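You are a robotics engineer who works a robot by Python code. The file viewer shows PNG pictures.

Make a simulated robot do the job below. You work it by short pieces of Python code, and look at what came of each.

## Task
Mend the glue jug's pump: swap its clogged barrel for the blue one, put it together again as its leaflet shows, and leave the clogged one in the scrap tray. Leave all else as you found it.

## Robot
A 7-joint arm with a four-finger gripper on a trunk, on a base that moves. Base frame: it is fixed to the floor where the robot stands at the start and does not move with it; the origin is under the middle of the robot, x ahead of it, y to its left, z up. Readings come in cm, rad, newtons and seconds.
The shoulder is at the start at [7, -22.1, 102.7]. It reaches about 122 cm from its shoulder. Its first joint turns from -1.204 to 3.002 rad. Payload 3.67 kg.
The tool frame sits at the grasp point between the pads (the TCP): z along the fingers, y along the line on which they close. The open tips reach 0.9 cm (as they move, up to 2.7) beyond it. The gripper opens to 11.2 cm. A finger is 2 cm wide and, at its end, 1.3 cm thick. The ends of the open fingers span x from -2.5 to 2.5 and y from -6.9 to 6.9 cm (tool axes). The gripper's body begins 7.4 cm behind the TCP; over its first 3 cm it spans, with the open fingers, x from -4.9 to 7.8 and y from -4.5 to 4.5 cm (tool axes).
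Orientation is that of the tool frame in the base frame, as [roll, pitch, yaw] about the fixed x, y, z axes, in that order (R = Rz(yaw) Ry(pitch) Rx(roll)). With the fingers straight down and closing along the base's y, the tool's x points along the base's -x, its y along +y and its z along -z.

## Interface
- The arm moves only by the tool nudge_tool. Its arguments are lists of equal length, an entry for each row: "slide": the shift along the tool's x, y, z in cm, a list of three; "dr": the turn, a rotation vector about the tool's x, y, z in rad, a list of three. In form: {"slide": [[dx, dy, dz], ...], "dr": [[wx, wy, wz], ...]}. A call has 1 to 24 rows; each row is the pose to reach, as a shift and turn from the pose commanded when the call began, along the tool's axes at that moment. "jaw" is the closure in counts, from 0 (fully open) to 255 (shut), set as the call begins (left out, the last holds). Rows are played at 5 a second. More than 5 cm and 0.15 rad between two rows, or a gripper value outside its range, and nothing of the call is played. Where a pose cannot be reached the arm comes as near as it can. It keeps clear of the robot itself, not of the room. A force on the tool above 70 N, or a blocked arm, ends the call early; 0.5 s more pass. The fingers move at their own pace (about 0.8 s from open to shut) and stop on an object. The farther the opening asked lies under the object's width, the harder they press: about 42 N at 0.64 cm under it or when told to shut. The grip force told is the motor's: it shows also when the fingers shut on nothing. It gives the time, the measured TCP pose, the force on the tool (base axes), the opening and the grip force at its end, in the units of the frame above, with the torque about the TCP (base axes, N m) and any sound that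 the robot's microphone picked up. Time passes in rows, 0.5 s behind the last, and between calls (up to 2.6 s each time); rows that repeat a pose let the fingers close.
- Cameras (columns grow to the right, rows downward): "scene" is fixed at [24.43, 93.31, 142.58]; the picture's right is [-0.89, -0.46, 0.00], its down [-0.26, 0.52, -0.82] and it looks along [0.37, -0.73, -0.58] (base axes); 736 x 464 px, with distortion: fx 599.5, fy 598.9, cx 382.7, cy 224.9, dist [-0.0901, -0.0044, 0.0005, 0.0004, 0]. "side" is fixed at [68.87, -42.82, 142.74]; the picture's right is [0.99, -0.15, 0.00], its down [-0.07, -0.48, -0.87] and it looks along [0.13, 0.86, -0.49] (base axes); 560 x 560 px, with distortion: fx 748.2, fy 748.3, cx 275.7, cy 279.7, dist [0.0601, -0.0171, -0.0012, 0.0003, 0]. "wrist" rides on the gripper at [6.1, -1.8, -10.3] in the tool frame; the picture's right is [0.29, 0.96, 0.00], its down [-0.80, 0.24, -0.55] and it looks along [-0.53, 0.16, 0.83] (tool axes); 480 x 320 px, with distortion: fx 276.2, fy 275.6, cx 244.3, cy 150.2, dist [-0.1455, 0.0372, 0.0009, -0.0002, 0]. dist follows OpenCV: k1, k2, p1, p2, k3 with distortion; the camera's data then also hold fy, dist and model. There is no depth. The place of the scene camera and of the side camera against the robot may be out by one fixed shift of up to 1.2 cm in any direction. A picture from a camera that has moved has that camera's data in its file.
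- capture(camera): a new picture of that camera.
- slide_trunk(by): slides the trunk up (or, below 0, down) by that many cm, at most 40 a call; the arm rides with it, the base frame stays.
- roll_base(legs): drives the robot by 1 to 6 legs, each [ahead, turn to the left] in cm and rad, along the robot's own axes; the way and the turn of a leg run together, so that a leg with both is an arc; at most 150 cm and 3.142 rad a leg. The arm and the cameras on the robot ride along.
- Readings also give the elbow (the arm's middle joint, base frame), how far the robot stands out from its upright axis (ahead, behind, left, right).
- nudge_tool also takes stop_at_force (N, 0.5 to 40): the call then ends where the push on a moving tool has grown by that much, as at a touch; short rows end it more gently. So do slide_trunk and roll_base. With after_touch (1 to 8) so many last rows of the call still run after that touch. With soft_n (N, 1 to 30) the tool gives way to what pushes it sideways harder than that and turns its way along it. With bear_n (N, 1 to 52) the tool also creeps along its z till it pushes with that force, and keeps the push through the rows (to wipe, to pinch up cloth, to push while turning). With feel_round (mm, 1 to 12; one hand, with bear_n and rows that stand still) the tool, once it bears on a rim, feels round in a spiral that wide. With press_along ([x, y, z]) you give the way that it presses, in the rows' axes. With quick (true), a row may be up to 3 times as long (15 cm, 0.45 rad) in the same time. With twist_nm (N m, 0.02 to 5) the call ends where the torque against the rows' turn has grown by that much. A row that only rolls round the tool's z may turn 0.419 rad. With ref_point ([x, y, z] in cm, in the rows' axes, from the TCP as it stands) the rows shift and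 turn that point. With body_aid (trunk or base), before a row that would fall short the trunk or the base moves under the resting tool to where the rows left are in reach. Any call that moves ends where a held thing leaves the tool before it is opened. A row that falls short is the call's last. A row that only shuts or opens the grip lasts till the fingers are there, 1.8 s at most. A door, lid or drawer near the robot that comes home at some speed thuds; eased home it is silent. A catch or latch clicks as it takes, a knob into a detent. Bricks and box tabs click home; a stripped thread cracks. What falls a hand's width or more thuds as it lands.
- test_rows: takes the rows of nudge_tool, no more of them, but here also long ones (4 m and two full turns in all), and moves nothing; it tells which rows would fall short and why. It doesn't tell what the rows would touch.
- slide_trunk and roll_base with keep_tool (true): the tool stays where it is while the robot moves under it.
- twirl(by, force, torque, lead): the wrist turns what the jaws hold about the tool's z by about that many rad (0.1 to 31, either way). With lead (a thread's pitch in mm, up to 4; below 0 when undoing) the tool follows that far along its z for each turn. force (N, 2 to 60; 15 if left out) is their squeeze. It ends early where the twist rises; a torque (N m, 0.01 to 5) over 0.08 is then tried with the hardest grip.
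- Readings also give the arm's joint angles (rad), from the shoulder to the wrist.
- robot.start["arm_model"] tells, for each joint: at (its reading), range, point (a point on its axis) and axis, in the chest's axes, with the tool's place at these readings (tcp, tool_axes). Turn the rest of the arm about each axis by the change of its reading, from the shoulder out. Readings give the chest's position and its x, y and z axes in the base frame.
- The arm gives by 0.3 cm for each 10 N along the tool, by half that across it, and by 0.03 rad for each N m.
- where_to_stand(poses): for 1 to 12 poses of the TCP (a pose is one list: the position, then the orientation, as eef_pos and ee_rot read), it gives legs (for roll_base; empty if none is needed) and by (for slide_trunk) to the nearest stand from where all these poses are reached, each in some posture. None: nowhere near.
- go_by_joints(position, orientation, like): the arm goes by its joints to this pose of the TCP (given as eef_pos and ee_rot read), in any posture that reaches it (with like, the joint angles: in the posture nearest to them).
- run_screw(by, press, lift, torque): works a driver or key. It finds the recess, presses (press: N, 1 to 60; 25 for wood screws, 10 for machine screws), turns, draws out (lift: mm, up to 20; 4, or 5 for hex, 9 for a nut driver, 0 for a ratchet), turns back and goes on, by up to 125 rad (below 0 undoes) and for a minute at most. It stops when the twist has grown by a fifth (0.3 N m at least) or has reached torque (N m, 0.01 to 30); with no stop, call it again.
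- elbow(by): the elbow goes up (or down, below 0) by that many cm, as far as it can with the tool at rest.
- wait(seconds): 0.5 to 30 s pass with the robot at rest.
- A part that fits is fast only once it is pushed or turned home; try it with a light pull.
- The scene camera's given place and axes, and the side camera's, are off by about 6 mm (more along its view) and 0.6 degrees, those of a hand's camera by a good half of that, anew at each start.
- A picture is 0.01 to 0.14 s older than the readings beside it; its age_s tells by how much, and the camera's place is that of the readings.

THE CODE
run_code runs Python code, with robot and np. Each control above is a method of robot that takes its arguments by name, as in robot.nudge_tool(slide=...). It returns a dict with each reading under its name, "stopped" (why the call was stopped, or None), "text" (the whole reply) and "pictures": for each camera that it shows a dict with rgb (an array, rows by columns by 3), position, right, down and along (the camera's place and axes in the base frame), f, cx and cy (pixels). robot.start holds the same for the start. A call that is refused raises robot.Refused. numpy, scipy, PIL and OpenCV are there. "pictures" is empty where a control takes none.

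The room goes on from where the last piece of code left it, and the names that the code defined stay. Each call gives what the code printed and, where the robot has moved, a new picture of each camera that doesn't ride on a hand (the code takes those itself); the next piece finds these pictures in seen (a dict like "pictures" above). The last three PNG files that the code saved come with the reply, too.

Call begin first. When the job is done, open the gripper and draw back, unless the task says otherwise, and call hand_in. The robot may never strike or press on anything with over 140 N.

Request:
begin()

```text
The code runs in /workdir/runs/start0.
time_s: 0.0
eef_pos: [21.89, 38.12, 109.17]
ee_rot: [-3.141, 0.001, -3.141]
contact_force: [-0.5, -0.1, 0.3]
wrist_torque: [-0.02, -0.01, 0.0]
width: 11.2
grasp_force: 0.0
joint angles: [2.103, -0.325, 1.909, 1.787, 2.093, 1.597, -0.934]
elbow: [48.14, -2.57, 127.97]
trunk travel left (down, up): [-47.5, 36.5]
robot x, y, heading: [-0.1, -0.06, -0.0]
stands out: [57.6, 28.0, 46.0, 30.6]
chest position: [0.09, -0.09, 102.77]
chest axes: [[1.0, 0.0, -0.0001], [0.0, 1.0, 0.0], [0.0001, 0.0, 1.0]]
at 0 s; pictures: scene, side
```

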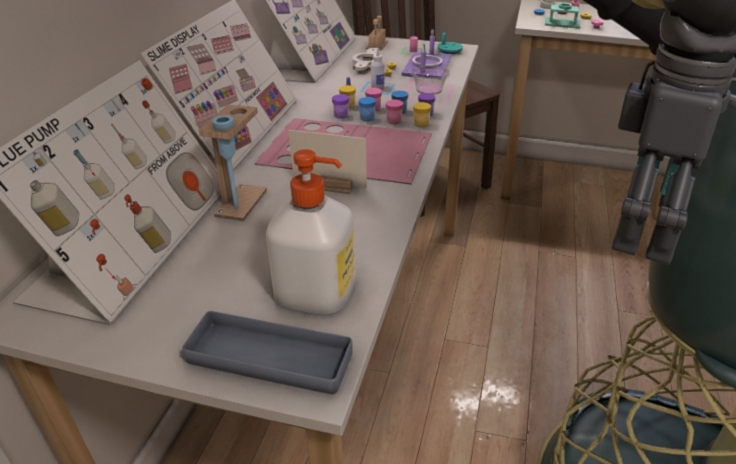

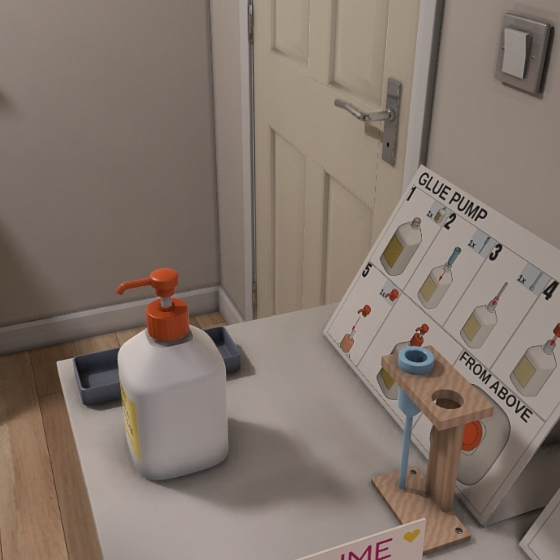

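```python
from PIL import Image
import cv2
print(robot.start.keys())
for k,v in robot.start.items():
    if k not in('pictures',): print(k, v)
for n,p in robot.start['pictures'].items():
    print(n,{k:v for k,v in p.items() if k!='rgb'})
def crop(p,box,s,name):
    im=Image.fromarray(p['rgb'] if isinstance(p,dict) else p).crop(box)
    im=im.resize((int(im.width*s),int(im.height*s)),Image.LANCZOS); im.save(name)
P=robot.start['pictures']
crop(P['scene'],(0,40,380,340),3.5,'a.png')
crop(P['side'],(310,150,560,560),3,'b.png')
crop(P['side'],(60,240,280,500),4,'c.png')
```

```text
dict_keys(['stopped', 'text', 'time_s', 'eef_pos', 'ee_rot', 'contact_force', 'wrist_torque', 'width', 'grasp_force', 'joint angles', 'elbow', 'trunk travel left (down, up)', 'robot x, y, heading', 'stands out', 'chest position', 'chest axes', 'pictures', 'arm_model'])
stopped None
text time_s: 0.0
eef_pos: [21.89, 38.12, 109.17]
ee_rot: [-3.141, 0.001, -3.141]
contact_force: [-0.5, -0.1, 0.3]
wrist_torque: [-0.02, -0.01, 0.0]
width: 11.2
grasp_force: 0.0
joint angles: [2.103, -0.325, 1.909, 1.787, 2.093, 1.597, -0.934]
elbow: [48.14, -2.57, 127.97]
trunk travel left (down, up): [-47.5, 36.5]
robot x, y, heading: [-0.1, -0.06, -0.0]
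stands out: [57.6, 28.0, 46.0, 30.6]
chest position: [0.09, -0.09, 102.77]
chest axes: [[1.0, 0.0, -0.0001], [0.0, 1.0, 0.0], [0.0001, 0.0, 1.0]]
time_s 0.0
eef_pos [21.89, 38.12, 109.17]
ee_rot [-3.141, 0.001, -3.141]
contact_force [-0.5, -0.1, 0.3]
wrist_torque [-0.02, -0.01, 0.0]
width 11.2
grasp_force 0.0
joint angles [2.103, -0.325, 1.909, 1.787, 2.093, 1.597, -0.934]
elbow [48.14, -2.57, 127.97]
trunk travel left (down, up) [-47.5, 36.5]
robot x, y, heading [-0.1, -0.06, -0.0]
stands out [57.6, 28.0, 46.0, 30.6]
chest position [0.09, -0.09, 102.77]
chest axes [[1.0, 0.0, -0.0001], [0.0, 1.0, 0.0], [0.0001, 0.0, 1.0]]
arm_model {'at': [2.10295, -0.32498, 1.90939, 1.78792, 2.093, 1.59715, -0.93445], 'range': [[-1.15192, 2.96706], [-0.40143, 2.56563], [-2.56563, 2.56563], [0.03491, 2.51327], [-2.86234, 2.86234], [-2.00713, 2.00713], [-3.00197, 3.00197]], 'point': [[6.99, -13.62, 0.01], [6.99, -22.15, 0.01], [19.73, -17.17, 7.51], [47.89, -2.29, 25.5], [41.34, 11.91, 27.73], [21.96, 38.16, 28.6], [21.96, 38.16, 23.1]], 'axis': [[0.0, -1.0, 0.0], [0.5074, 0.0, -0.8617], [0.8166, 0.3192, 0.4809], [-0.3873, -0.3147, 0.8666], [-0.5939, 0.8041, 0.0266], [-0.8044, -0.5941, 0.0002], [-0.0004, 0.0001, -1.0]], 'slides': [False, False, False, False, False, False, False], 'tcp': [21.95, 38.16, 6.45], 'tool_axes': [[-1.0, 0.0002, 0.0004], [0.0002, 1.0, 0.0001], [-0.0004, 0.0001, -1.0]]}
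scene {'position': array([ 24.43,  93.31, 142.58]), 'right': array([-0.8902, -0.4555,  0.    ]), 'down': array([-0.2639,  0.5157, -0.8151]), 'along': array([ 0.3713, -0.7256, -0.5793]), 'f': 599.5, 'cx': 382.7, 'cy': 224.9, 'fy': 598.9, 'dist': array([-0.0901, -0.0044,  0.0005,  0.0004,  0.    ]), 'model': 'radial', 'age_s': 0.038}
wrist {'position': array([ 15.78,  36.3 , 119.26]), 'right': array([-2.880e-01,  9.576e-01,  7.000e-04]), 'down': array([0.7973, 0.2393, 0.5541]), 'along': array([ 0.5305,  0.1602, -0.8324]), 'f': 276.2, 'cx': 244.3, 'cy': 150.2, 'fy': 275.6, 'dist': array([-0.1455,  0.0372,  0.0009, -0.0002,  0.    ]), 'model': 'radial', 'age_s': 0.038}
side {'position': array([ 68.87, -42.82, 142.74]), 'right': array([ 0.9892, -0.1463,  0.    ]), 'down': array([-0.0716, -0.4837, -0.8723]), 'along': array([ 0.1277,  0.8629, -0.4889]), 'f': 748.2, 'cx': 275.7, 'cy': 279.7, 'fy': 748.3, 'dist': array([ 0.0601, -0.0171, -0.0012,  0.0003,  0.    ]), 'model': 'radial', 'age_s': 0.042}
at 0 s; pictures: a.png, b.png, c.png
```

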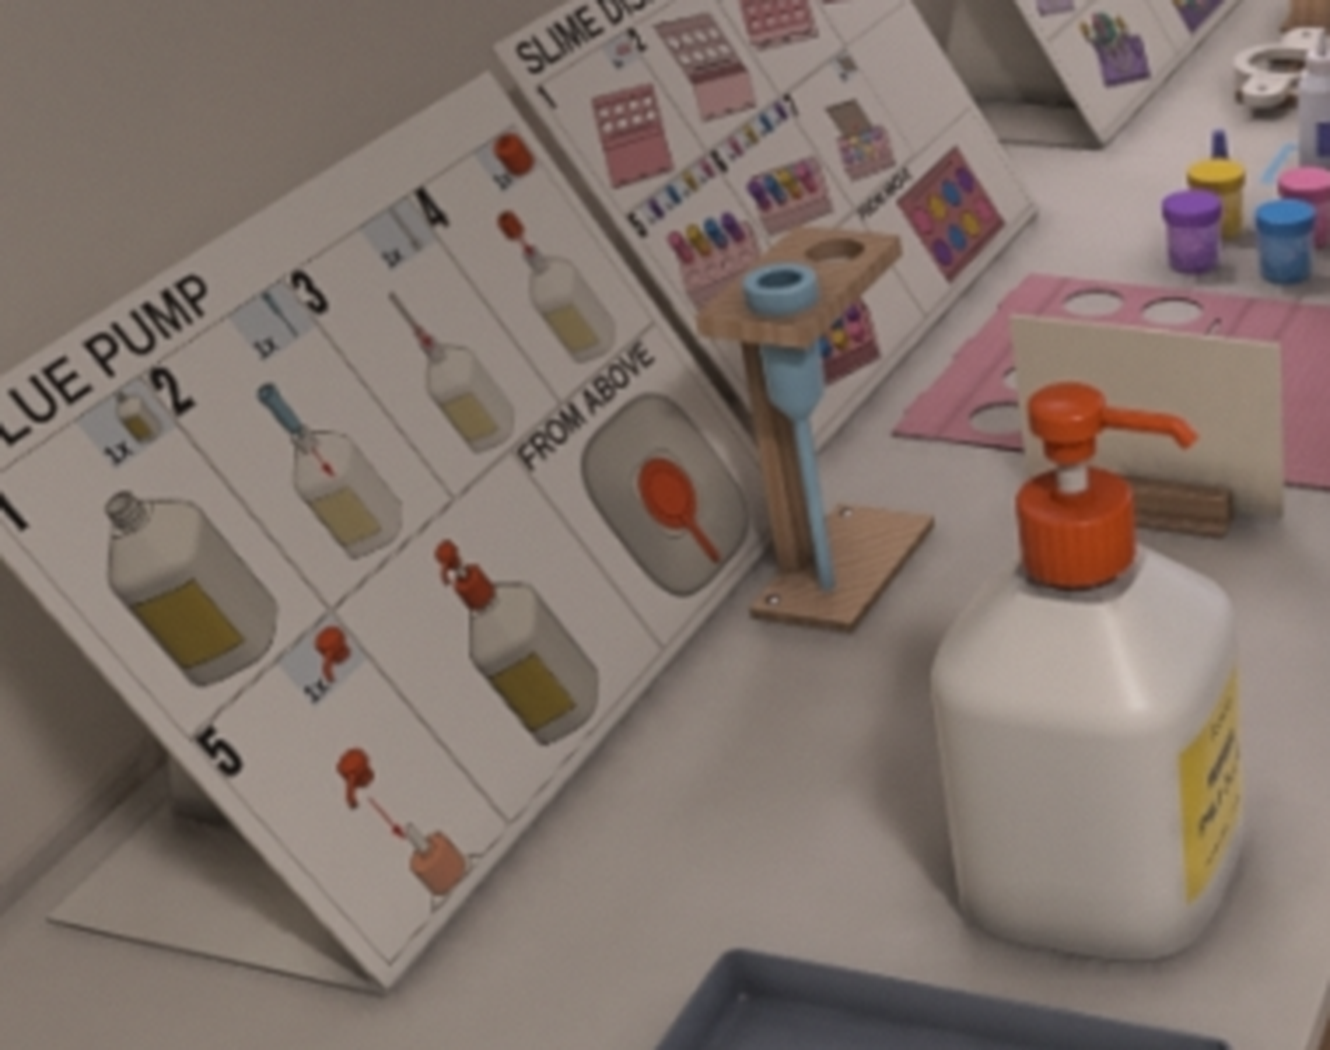

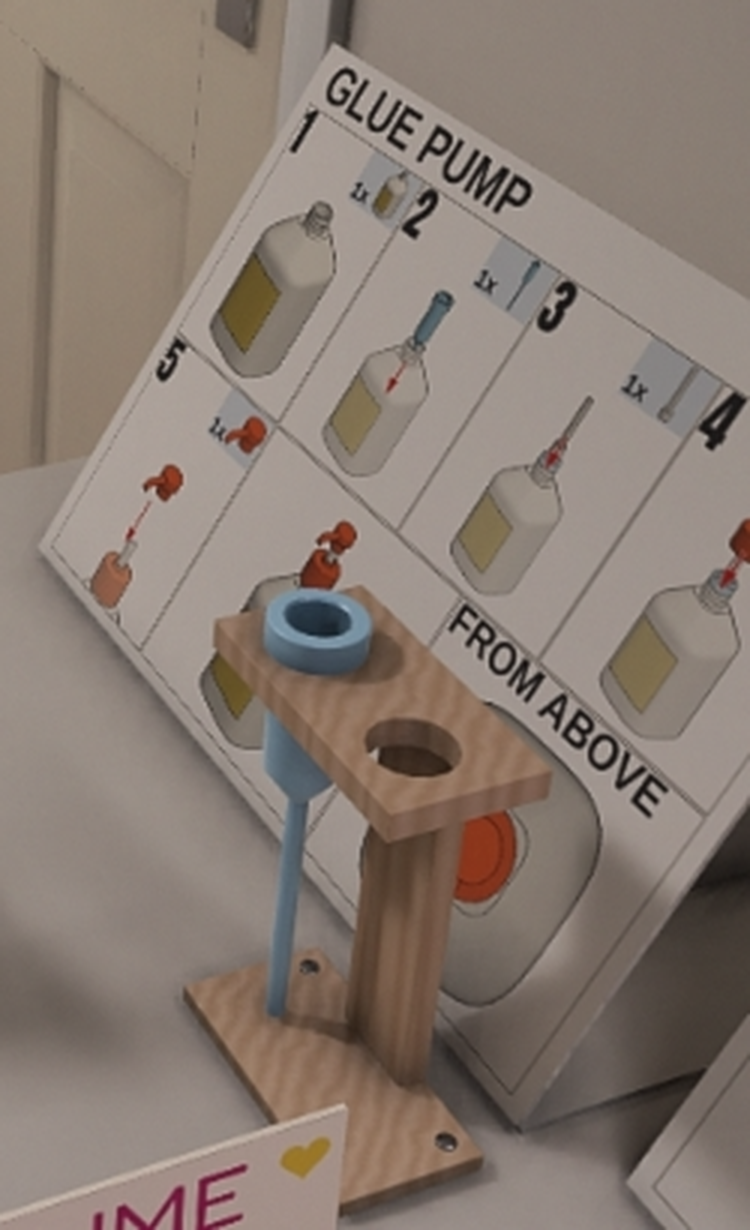

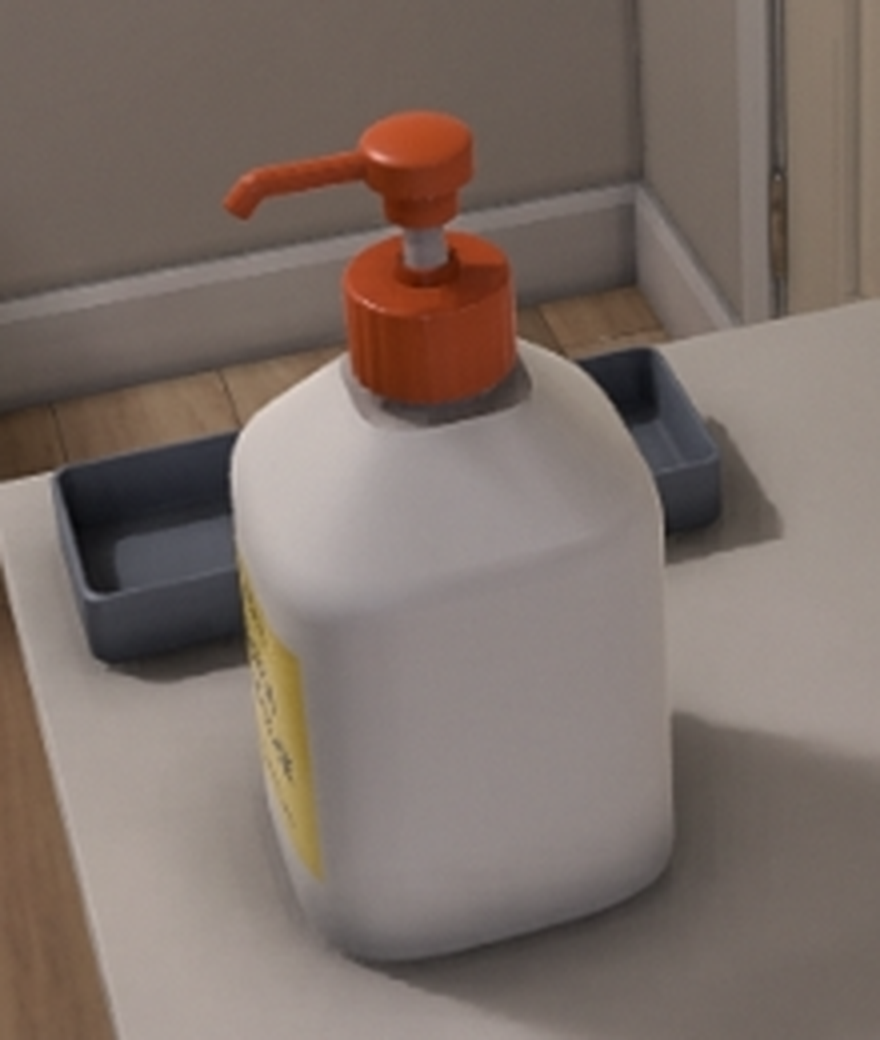

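```python
from scipy.spatial.transform import Rotation as Rot
np.set_printoptions(precision=3,suppress=True,linewidth=150)
def Kof(p): return np.array([[p['f'],0,p['cx']],[0,p['fy'],p['cy']],[0,0,1.]])
def Rof(p): return np.array([p['right'],p['down'],p['along']],float)
def ray(p,uv):
    n=cv2.undistortPointsIter(np.array([[uv]],float),Kof(p),np.array(p['dist'],float),None,None,(3,50,1e-9))[0,0]
    d=Rof(p).T@np.array([n[0],n[1],1]); return np.array(p['position'],float),d/np.linalg.norm(d)
def proj(p,X):
    X=np.atleast_2d(np.array(X,float)); c=(X-np.array(p['position']))@Rof(p).T
    return cv2.projectPoints(c,np.zeros(3),np.zeros(3),Kof(p),np.array(p['dist'],float))[0][:,0].squeeze()
def tri(*obs):
    A=np.zeros((3,3));b=np.zeros(3);rs=[]
    for p,uv in obs:
        o,d=ray(p,uv);M=np.eye(3)-np.outer(d,d);A+=M;b+=M@o;rs.append((o,M))
    X=np.linalg.solve(A,b); return X,[round(float(np.linalg.norm(M@(X-o))),2) for o,M in rs]
def onz(p,uv,z):
    o,d=ray(p,uv); return o+d*(z-o[2])/d[2]
sc,sd=P['scene'],P['side']
A=lambda x,y:(x/3.5-.5,40+y/3.5-.5)
B=lambda x,y:(310+x/3-.5,150+y/3-.5)
C=lambda x,y:(60+x/4-.5,240+y/4-.5)
print('head top',tri((sc,A(1066,402)),(sd,C(417,140))))
print('spout tip',tri((sc,A(1188,441)),(sd,C(237,212))))
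print('collar top',tri((sc,A(1074,491)),(sd,C(428,272))))
print('blue top',tri((sc,A(780,280)),(sd,B(318,617))))
print('blue tip',tri((sc,A(826,585)),(sd,B(276,1013))))
print('hole',tri((sc,A(833,248)),(sd,B(413,746))))
print('screw',tri((sc,A(772,600)),(sd,B(309,966))))
print('screw',tri((sc,A(847,511)),(sd,B(446,1141))))
print('leaflet corner',tri((sc,A(385,990)),(sd,B(38,547))))
print('leaflet top r',tri((sc,A(385,990)),(sd,B(38,547))))
print('table corner',tri((sc,(343,427)),(sd,(57,361))))
r=robot.capture(camera='wrist'); print(r.keys())
Image.fromarray(r['pictures']['wrist']['rgb']).resize((960,640)).save('a.png')
```

```text
head top (array([ 67.528,  32.487, 102.037]), [0.38, 0.38])
spout tip (array([ 62.567,  31.203, 100.869]), [0.48, 0.48])
collar top (array([67.57 , 32.323, 97.781]), [0.42, 0.42])
blue top (array([93.478, 20.276, 96.735]), [0.27, 0.27])
blue tip (array([93.622, 20.167, 77.963]), [0.48, 0.48])
hole (array([94.996, 14.211, 95.628]), [0.37, 0.37])
screw (array([95.655, 22.55 , 77.824]), [0.38, 0.38])
screw (array([97.852, 13.113, 77.819]), [0.35, 0.35])
leaflet corner (array([91.07 , 54.635, 77.794]), [0.47, 0.47])
leaflet top r (array([91.07 , 54.635, 77.794]), [0.47, 0.47])
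table corner (array([50.221, 53.523, 76.985]), [0.29, 0.29])
dict_keys(['stopped', 'text', 'taken', 'pictures'])
at 0 s; pictures: a.png
```

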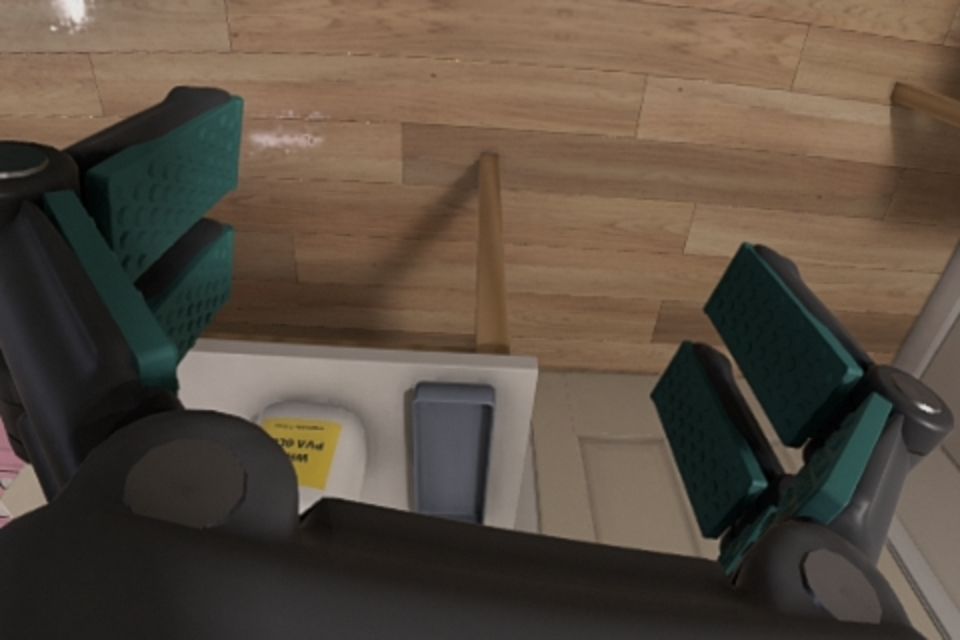

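```python
print('leaf BL',onz(sc,A(385,990),77.2),onz(sd,B(38,547),77.2))
print('leaf BR',onz(sd,B(520,1128),77.2))
print('"2"',tri((sc,A(172,392)),(sd,B(419,213))))
print('"4"',tri((sc,A(430,212)),(sd,B(722,425))))
print('"5"',tri((sc,A(220,755)),(sd,B(172,360))))
for uv in [(210,311),(352,338),(338,385),(181,351)]: print('tray',onz(sc,uv,80))
print('tray c',tri((sc,(338,385)),(sd,C(57,470))),tri((sc,(352,338)),(sd,C(92,598))),tri((sc,(210,311)),(sd,C(718,455))),tri((sc,(181,351)),(sd,C(655,348))))
print('card',onz(sc,(366,188),77.2),tri((sc,(290,130)),(sd,B(345,1107))))
print('table',onz(sc,(343,427),77),onz(sc,(478,45),77),onz(sc,(0,345),77))
dn=[np.pi,0,np.pi]
for poses in ([[67.5,32.4,100]+dn,[67.5,32.4,120]+dn],[[67.5,32.4,100]+dn,[67.5,32.4,120]+dn,[95,14,96]+dn,[95,14,120]+dn,[93.5,20,120]+dn,[65,48,82]+dn]):
    print(robot.where_to_stand(poses=poses)['text'])
```

```text
leaf BL [92.337 54.223 77.2  ] [90.824 54.97  77.2  ]
leaf BR [100.718  13.601  77.2  ]
"2" (array([106.105,  46.119,  99.904]), [0.29, 0.29])
"4" (array([111.052,  26.509,  99.608]), [0.3, 0.3])
"5" (array([97.512, 54.45 , 88.547]), [0.34, 0.34])
tray [77.537 46.818 80.   ]
tray [55.736 41.753 80.   ]
tray [53.197 50.011 80.   ]
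tray [75.843 55.115 80.   ]
tray c (array([53.153, 49.889, 79.848]), [0.11, 0.11]) (array([55.277, 41.807, 80.129]), [0.38, 0.38]) (array([76.99 , 46.997, 80.203]), [0.3, 0.3]) (array([75.443, 55.066, 79.897]), [0.39, 0.39])
card [75.392  1.281 77.2  ] (array([90.184,  5.261, 88.813]), [0.16, 0.16])
table [50.511 53.59  77.   ] [ 85.407 -95.577  77.   ] [104.099  65.992  77.   ]
legs: [[0.0, 0.785], [10.61, 0.0], [0.0, -0.785]]
by: 0.0
legs: [[0.0, 0.588], [27.04, 0.0], [0.0, -0.588]]
by: 0.0
at 0 s; pictures: scene, side
```

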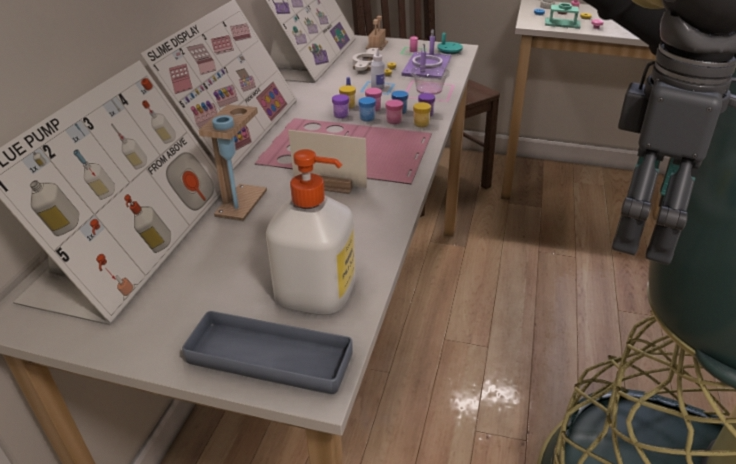

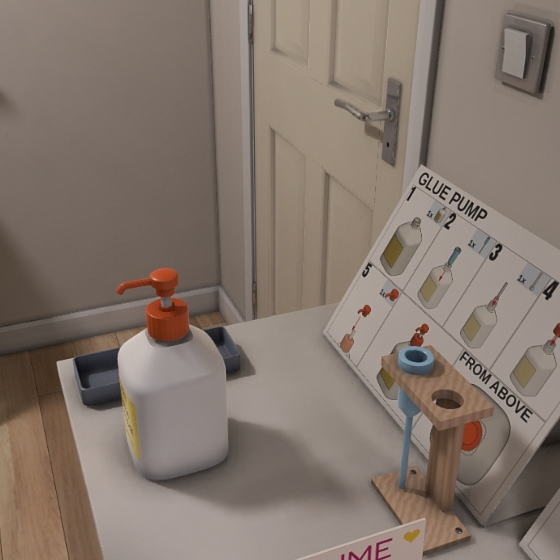

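```python
w=r['pictures']['wrist']
print(onz(w,(448,47),0),onz(w,(245,78),0))
S={'r':robot.start}
def upd(r,show=True):
    if 'eef_pos' in r: S['r']=r
    if show:
        print('t',r['time_s'],'pos',r['eef_pos'],'rot',r['ee_rot'],'F',r['contact_force'],'T',r['wrist_torque'],'w',r['width'],'g',r['grasp_force'],'stop',r['stopped'])
        ex=[l for l in r['text'].split('\n') if l.split(':')[0] not in ('time_s','eef_pos','ee_rot','contact_force','wrist_torque','width','grasp_force','joint angles','elbow','trunk travel left (down, up)','robot x, y, heading','stands out','chest position','chest axes')]
        if ex: print('   >>',ex)
    return r
def pos(): return np.array(S['r']['eef_pos'],float)
def rot(): return Rot.from_euler('xyz',S['r']['ee_rot']).as_matrix()
def Rdown(yaw):  # yaw=0: tool x = -X, tool y = +Y
    return Rot.from_euler('z',yaw).as_matrix()@np.diag([-1.,1,-1])
def rows_to(p,R=None,step=3.0,astep=0.12,hold=0):
    p0,R0=pos(),rot()
    d=R0.T@(np.array(p,float)-p0)
    rv=np.zeros(3) if R is None else Rot.from_matrix(R0.T@R).as_rotvec()
    n=max(1,int(np.ceil(max(np.linalg.norm(d)/step,np.linalg.norm(rv)/astep))))
    return d,rv,n
def goto(p,R=None,step=3.0,astep=0.12,hold=0,show=True,**kw):
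    if R is None: R=rot()
    while True:
        d,rv,n=rows_to(p,R,step,astep)
        m=min(n,24-hold)
        sl=[(d*(i+1)/n).tolist() for i in range(m)]; dr=[(rv*(i+1)/n).tolist() for i in range(m)]
        if m==n: sl+=[sl[-1]]*hold; dr+=[dr[-1]]*hold
        r=upd(robot.nudge_tool(slide=sl,dr=dr,**kw),show and m==n)
        if r['stopped'] and m<n: upd(r)
        if m==n or r['stopped']: return r
def snap(cam,name=None,s=2,box=None):
    p=robot.capture(camera=cam)['pictures'][cam]
    if name:
        h,w=p['rgb'].shape[:2]; crop(p,box or (0,0,w,h),s,name)
    return p
def info(): 
    r=S['r']; print({k:r[k] for k in ('joint angles','elbow','trunk travel left (down, up)','robot x, y, heading','stands out')})
upd(robot.slide_trunk(by=15)); info()
print(S['r']['pictures'].keys())
goto(pos(),Rdown(1.4)); info()
print(S['r']['pictures'].keys())
w=snap('wrist','a.png')
```

```text
[ 11.726 130.97    0.   ] [54.588 48.394  0.   ]
t 2.4 pos [22.1, 38.16, 124.16] rot [-3.141, -0.001, -3.141] F [0.3, 0.2, -0.7] T [0.05, 0.0, 0.0] w 11.2 g 0.0 stop None
{'joint angles': [2.103, -0.325, 1.913, 1.785, 2.094, 1.6, -0.935], 'elbow': [47.74, -2.25, 142.9], 'trunk travel left (down, up)': [-62.5, 21.5], 'robot x, y, heading': [-0.1, -0.06, -0.0], 'stands out': [57.7, 28.0, 46.0, 30.6]}
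dict_keys([])
t 5.2 pos [22.06, 38.19, 124.15] rot [-3.138, 0.001, -1.741] F [0.2, -0.3, -0.3] T [0.0, 0.02, 0.0] w 11.2 g 0.1 stop None
   >> ["joints allow a turn about the tool's z of: [5.934, -0.698]"]
{'joint angles': [2.129, -0.316, 1.894, 1.789, 2.112, 1.573, -2.347], 'elbow': [47.38, -2.55, 144.54], 'trunk travel left (down, up)': [-62.5, 21.5], 'robot x, y, heading': [-0.1, -0.06, -0.0], 'stands out': [57.1, 28.0, 43.6, 30.6]}
dict_keys([])
at 5 s; pictures: scene, side, a.png
```

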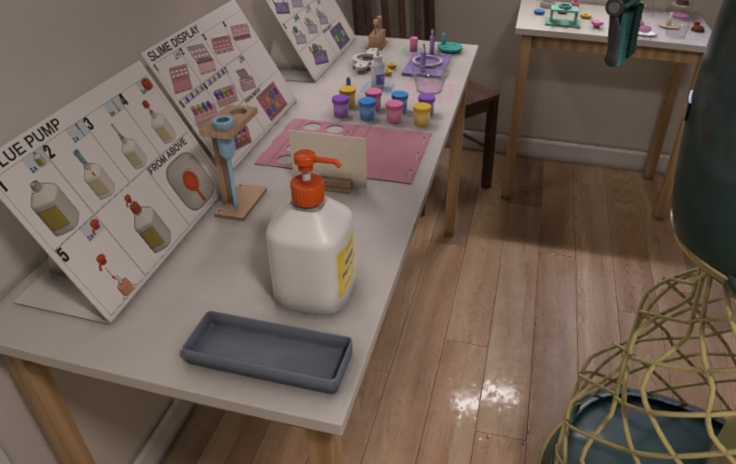

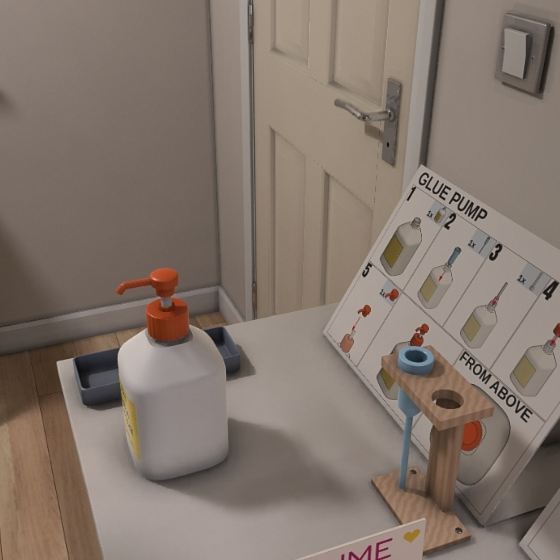

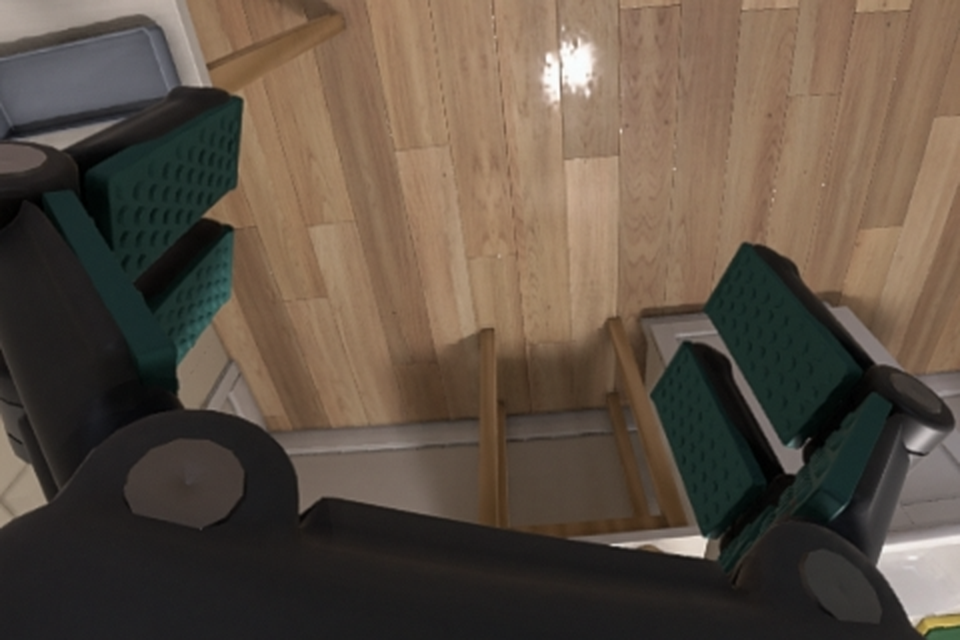

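```python
goto(pos(),Rdown(0.2))
upd(robot.roll_base(legs=[[0,1.19],[32.3,0],[0,-1.04]])); info()
d,rv,n=rows_to([78,36,122],Rdown(0.23))
print(robot.test_rows(slide=[d.tolist()],dr=[rv.tolist()])['text'])
```

```text
t 7.9 pos [22.01, 38.25, 124.07] rot [3.141, 0.001, -2.947] F [-1.6, -0.4, -0.3] T [0.01, -0.01, 0.04] w 11.2 g 0.0 stop None
   >> ["joints allow a turn about the tool's z of: [4.712, -1.92]"]
t 15.7 pos [28.72, 71.02, 124.12] rot [-3.14, -0.002, -2.801] F [-1.1, 0.9, 0.2] T [-0.03, -0.02, -0.02] w 11.2 g 0.0 stop None
{'joint angles': [2.358, -0.258, 1.756, 1.789, 2.309, 1.374, -1.297], 'elbow': [53.79, 30.61, 153.39], 'trunk travel left (down, up)': [-62.5, 21.5], 'robot x, y, heading': [11.82, 30.43, 0.137], 'stands out': [51.1, 28.0, 46.3, 30.3]}
every row is in reach
at 16 s; pictures: scene, side
```

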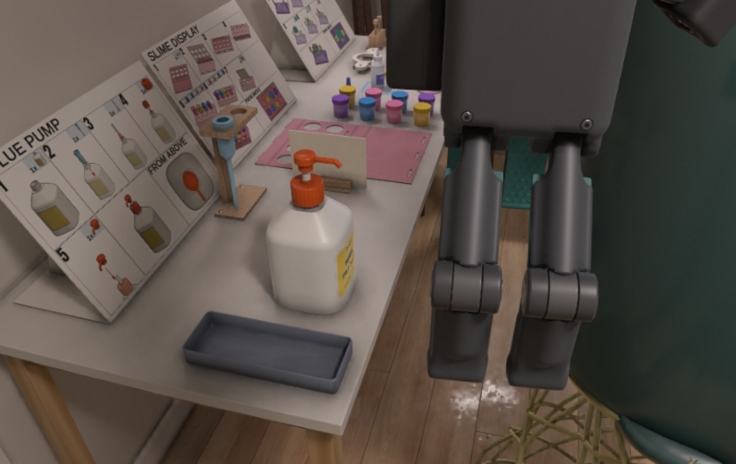

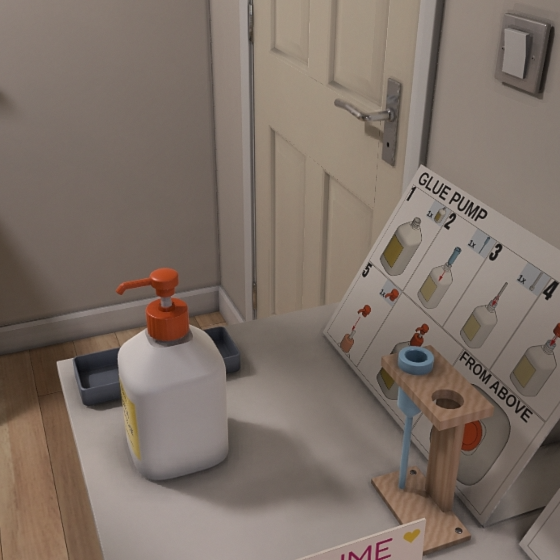

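```python
goto([55,50,122],Rdown(0.23)); goto([64,31.5,113],Rdown(0.23)); info()
w1=snap('wrist','a.png',2.5)
def Rtilt(yaw,t): return Rot.from_euler('z',yaw).as_matrix()@Rot.from_euler('y',-t).as_matrix()@np.diag([-1.,1,-1])
goto([86,34,113],Rtilt(0.0,0.2))
goto([88,36,104],Rtilt(0.0,0.4)); info()
w2=snap('wrist','b.png',3)
```

```text
t 18.7 pos [54.96, 49.95, 121.9] rot [3.141, 0.002, -2.916] F [-0.2, -0.7, 0.1] T [-0.02, 0.01, 0.01] w 11.2 g 0.2 stop None
   >> ["joints allow a turn about the tool's z of: [5.061, -1.745]"]
t 20.8 pos [64.16, 31.44, 112.92] rot [3.137, 0.0, -2.913] F [-0.1, -0.7, -0.9] T [0.04, 0.02, -0.06] w 11.2 g 0.1 stop None
   >> ["joints allow a turn about the tool's z of: [5.585, -1.222]"]
{'joint angles': [2.079, 0.712, 1.422, 2.238, 1.988, 1.485, -1.752], 'elbow': [62.77, -16.73, 137.45], 'trunk travel left (down, up)': [-62.5, 21.5], 'robot x, y, heading': [11.82, 30.43, 0.139], 'stands out': [56.5, 28.0, 30.0, 61.7]}
t 22.9 pos [85.9, 34.15, 113.0] rot [-3.138, 0.191, -3.137] F [-0.1, -0.2, 0.9] T [0.02, 0.04, -0.02] w 11.2 g 0.0 stop None
   >> ["joints allow a turn about the tool's z of: [5.411, -1.222]"]
t 24.2 pos [88.13, 35.87, 104.15] rot [3.141, 0.405, -3.14] F [0.0, -0.4, 0.5] T [-0.02, -0.01, 0.0] w 11.2 g 0.0 stop None
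   >> ["joints allow a turn about the tool's z of: [4.712, -1.396]"]
{'joint angles': [1.963, 0.569, 1.229, 1.918, 1.431, 1.302, -1.641], 'elbow': [67.9, -9.77, 134.05], 'trunk travel left (down, up)': [-62.5, 21.5], 'robot x, y, heading': [11.82, 30.43, 0.139], 'stands out': [79.5, 28.0, 30.0, 56.0]}
at 24 s; pictures: scene, side, a.png, b.png
```

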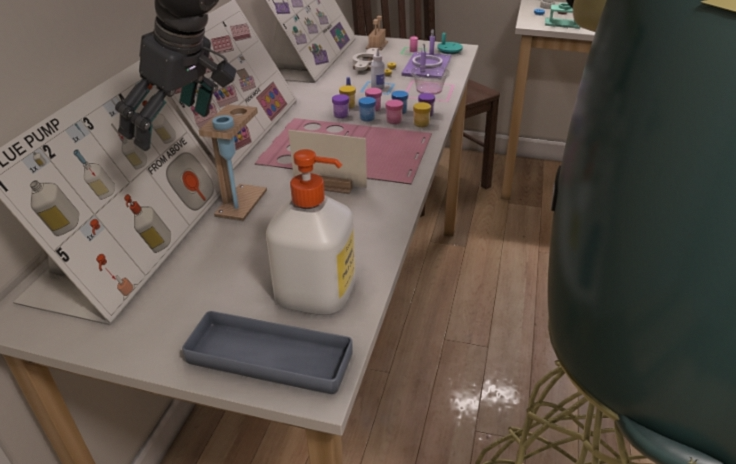

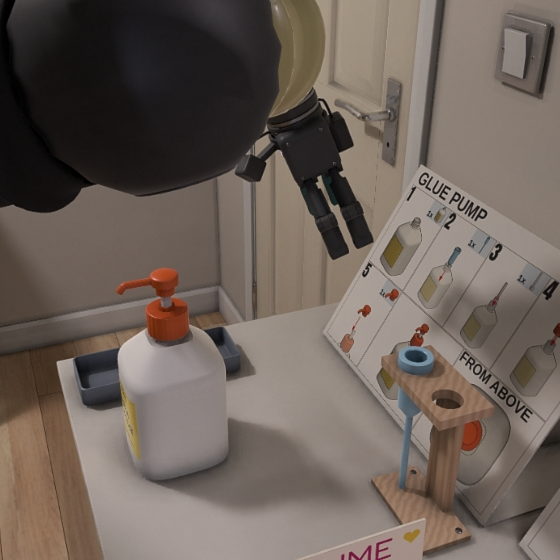

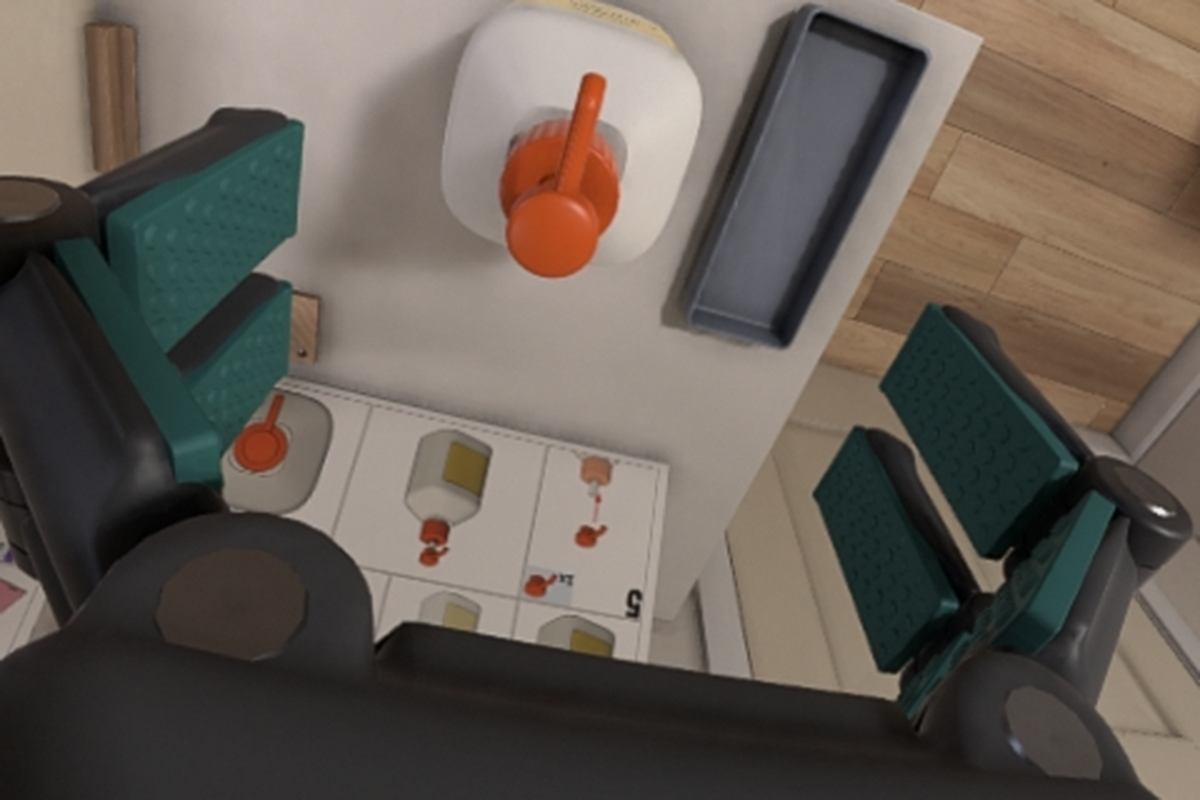

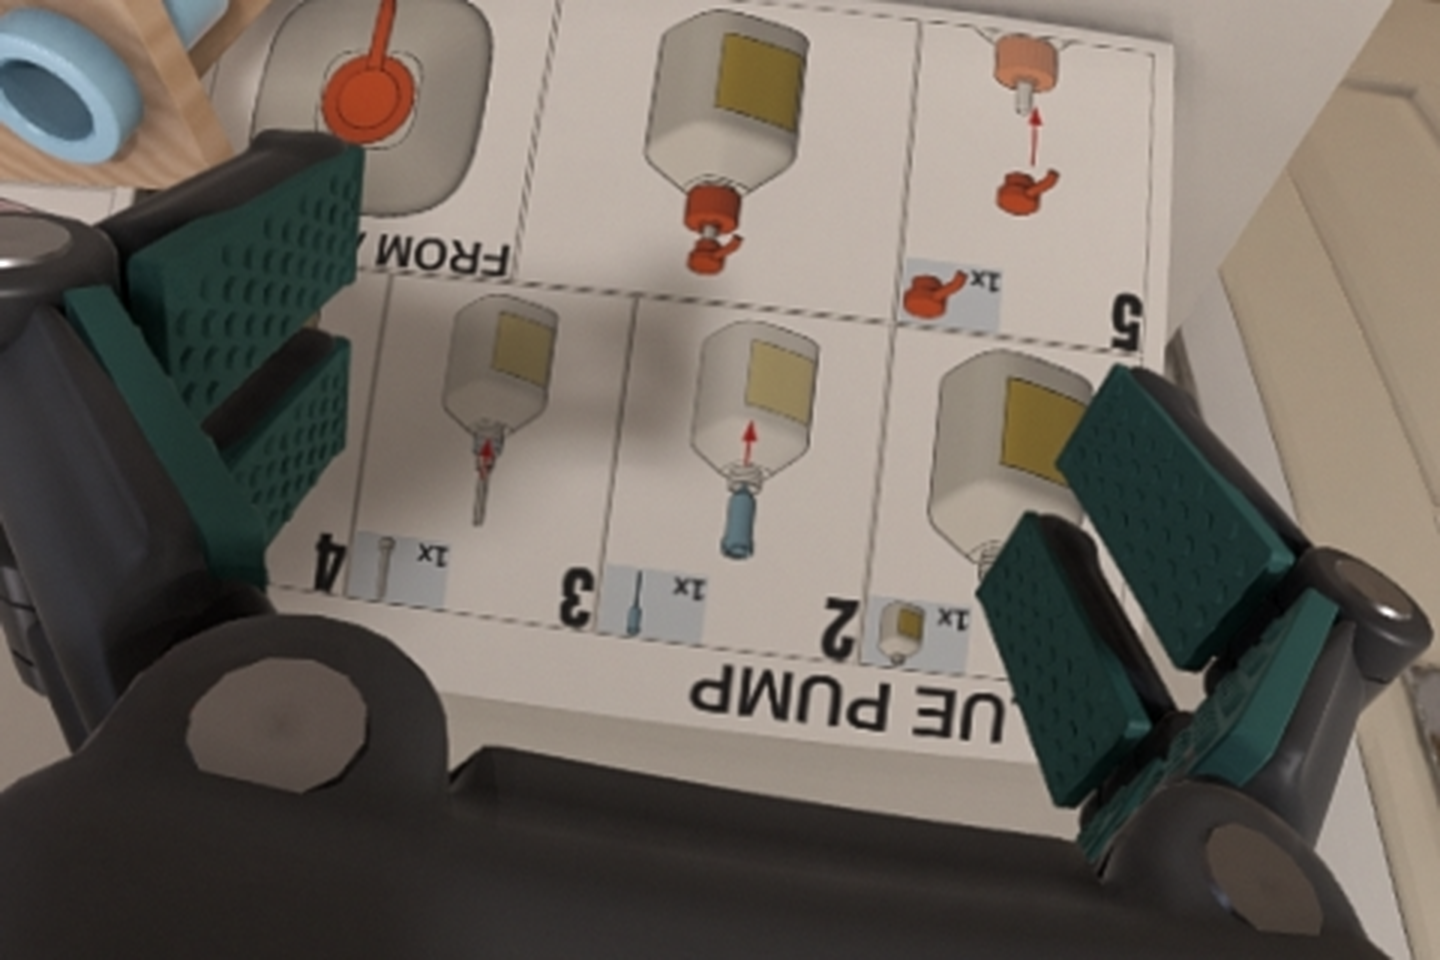

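```python
goto([97,31,107],Rtilt(-0.05,0.45)); info()
w3=snap('wrist')
Image.fromarray(w3['rgb'][::-1,::-1]).resize((1440,960),Image.LANCZOS).save('a.png')
goto([86,28,113],Rdown(0.23))
upd(robot.elbow(by=25)); info()
```

```text
t 25.6 pos [96.98, 31.09, 106.97] rot [3.138, 0.45, 3.088] F [-0.3, 0.3, -0.7] T [0.02, 0.02, 0.0] w 11.2 g 0.1 stop None
   >> ["joints allow a turn about the tool's z of: [4.887, -1.222]"]
{'joint angles': [1.96, 0.613, 1.23, 1.763, 1.417, 1.288, -1.778], 'elbow': [67.48, -11.72, 133.55], 'trunk travel left (down, up)': [-62.5, 21.5], 'robot x, y, heading': [11.82, 30.43, 0.139], 'stands out': [87.9, 28.0, 30.0, 58.2]}
t 27.1 pos [85.95, 27.95, 113.08] rot [-3.139, 0.002, -2.908] F [0.7, -0.5, 0.7] T [-0.01, -0.03, 0.01] w 11.2 g 0.1 stop None
   >> ["joints allow a turn about the tool's z of: [5.76, -0.873]"]
t 29.6 pos [85.9, 27.99, 113.06] rot [-3.138, -0.002, -2.912] F [-0.6, -0.6, 1.3] T [-0.03, -0.02, -0.05] w 11.2 g 0.1 stop None
{'joint angles': [2.606, 0.201, 0.387, 1.782, 2.695, 0.958, -2.716], 'elbow': [52.38, 4.65, 160.16], 'trunk travel left (down, up)': [-62.5, 21.5], 'robot x, y, heading': [11.82, 30.43, 0.139], 'stands out': [79.4, 28.0, 30.0, 39.1]}
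at 30 s; pictures: scene, side, a.png
```

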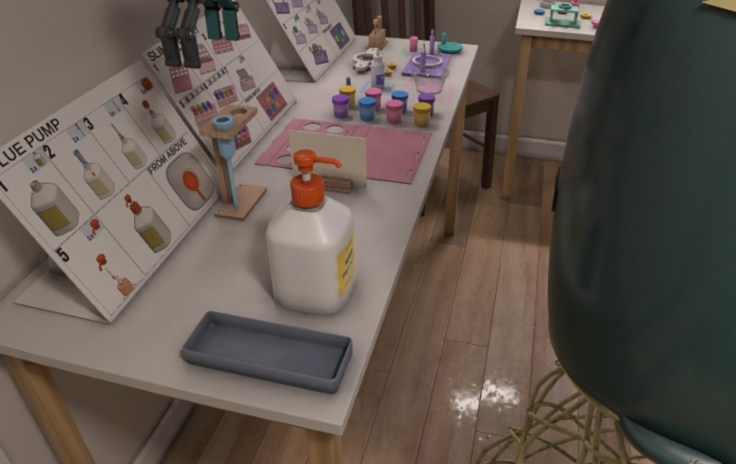

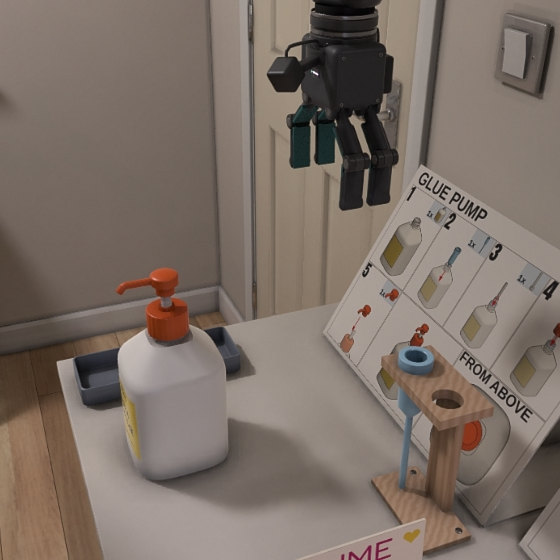

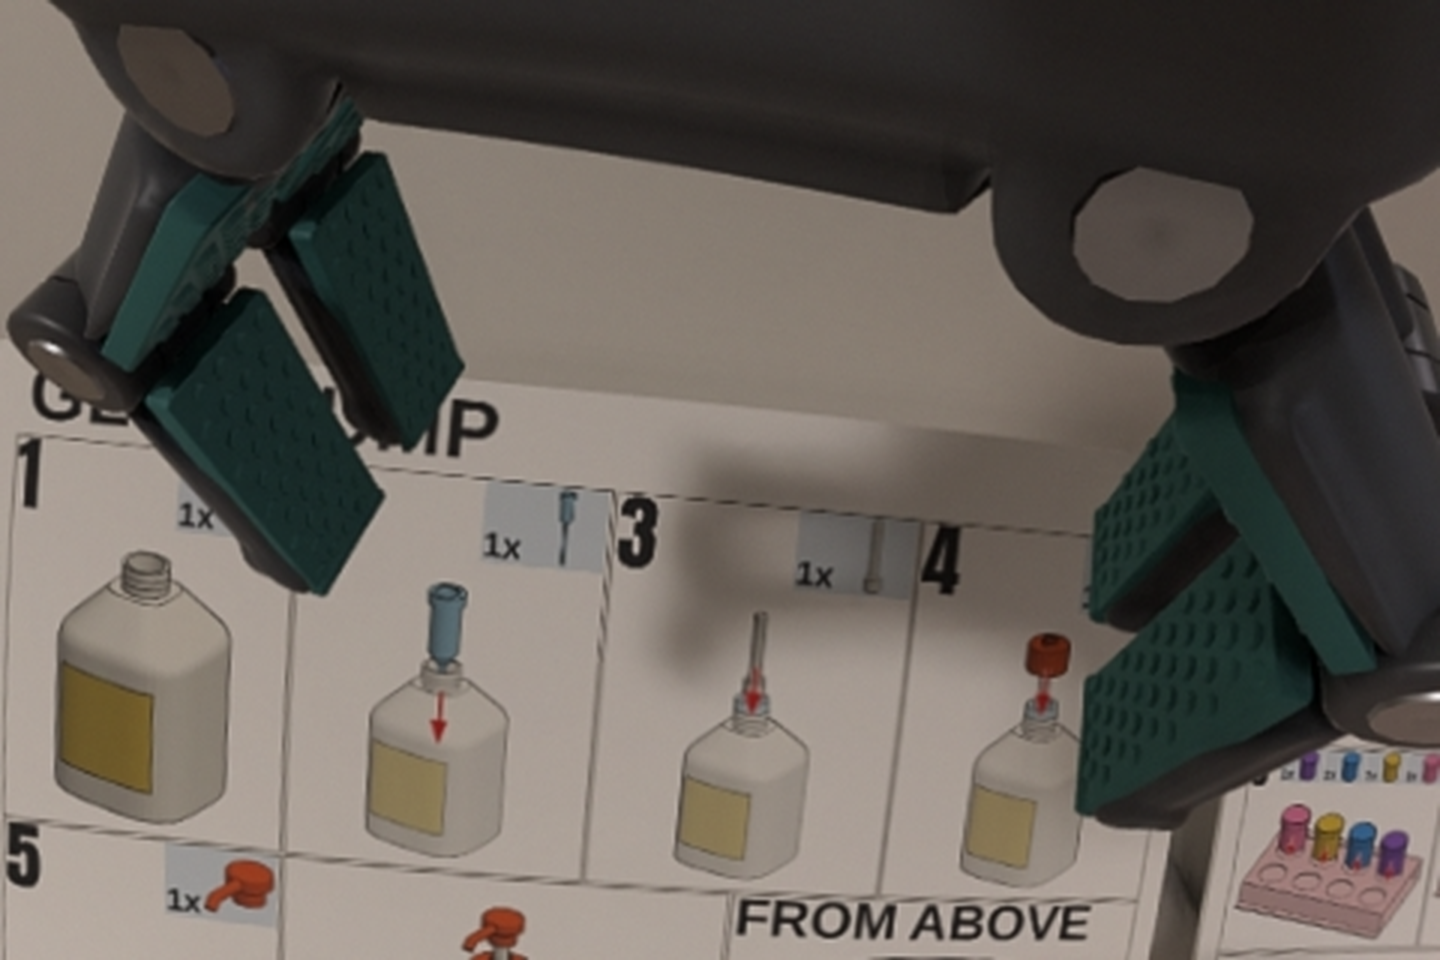

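```python
V=[]
def view(tag):
    p=snap('wrist'); p['tcp']=pos(); p['R']=rot(); p['tag']=tag; V.append(p); return p
goto([68,32.4,110],Rdown(0.23),show=False)
for yaw in [0.23,-0.55,-1.34,-2.1,-2.91,-3.7,-4.48]:
    goto([67.5,32.4,107],Rdown(yaw),show=False,hold=1); view(f'jug{yaw}')
    print(yaw,S['r']['eef_pos'],S['r']['joint angles'],S['r']['stopped'])
goto([70,32,112],Rdown(-2.91),show=False)
goto([90,20,110],Rdown(-2.91),show=False)
for yaw in [-2.91,-2.1,-1.34,-0.55,0.23]:
    goto([93.5,18,104],Rdown(yaw),show=False,hold=1); view(f'rack{yaw}')
    print(yaw,S['r']['eef_pos'],S['r']['joint angles'],S['r']['stopped'])
def sheet(ims,cols,name,s=1):
    h,w=ims[0].shape[:2]; rows=(len(ims)+cols-1)//cols
    M=np.zeros((h*rows,w*cols,3),np.uint8)
    for i,im in enumerate(ims): M[i//cols*h:i//cols*h+h,i%cols*w:i%cols*w+w]=im
    Image.fromarray(M).resize((int(w*cols*s),int(h*rows*s)),Image.LANCZOS).save(name)
sheet([v['rgb'] for v in V],3,'a.png')
info()
```

```text
0.23 [67.48, 32.35, 107.13] [2.602, 0.351, 0.663, 2.203, 2.325, 0.845, -2.14] None
-0.55 [67.54, 32.48, 106.88] [2.639, 0.288, 0.609, 2.194, 2.41, 0.803, -1.435] None
-1.34 [67.6, 32.49, 106.98] [2.637, 0.298, 0.614, 2.196, 2.403, 0.812, -0.641] None
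-2.1 [67.46, 32.28, 107.1] [2.634, 0.304, 0.62, 2.197, 2.393, 0.819, 0.134] None
-2.91 [67.56, 32.43, 106.81] [2.644, 0.286, 0.606, 2.197, 2.414, 0.798, 0.92] None
-3.7 [67.34, 32.51, 107.12] [2.646, 0.288, 0.611, 2.197, 2.41, 0.806, 1.719] None
-4.48 [67.58, 32.29, 107.15] [2.665, 0.264, 0.579, 2.197, 2.457, 0.782, 2.445] None
-2.91 [93.54, 17.93, 104.01] [2.234, 0.637, 0.764, 1.682, 2.079, 1.19, 0.642] None
-2.1 [93.63, 17.91, 103.99] [2.164, 0.684, 0.876, 1.677, 2.011, 1.264, -0.145] None
-1.34 [93.41, 18.27, 104.0] [2.112, 0.714, 0.962, 1.682, 1.953, 1.314, -0.867] None
-0.55 [93.41, 17.85, 103.99] [2.061, 0.744, 1.04, 1.682, 1.911, 1.358, -1.648] None
0.23 [93.56, 18.04, 104.12] [2.018, 0.759, 1.105, 1.679, 1.874, 1.396, -2.409] None
{'joint angles': [2.018, 0.759, 1.105, 1.679, 1.874, 1.396, -2.409], 'elbow': [63.51, -18.52, 133.55], 'trunk travel left (down, up)': [-62.5, 21.5], 'robot x, y, heading': [11.82, 30.43, 0.139], 'stands out': [84.8, 28.0, 30.0, 65.2]}
at 58 s; pictures: scene, side, a.png
```

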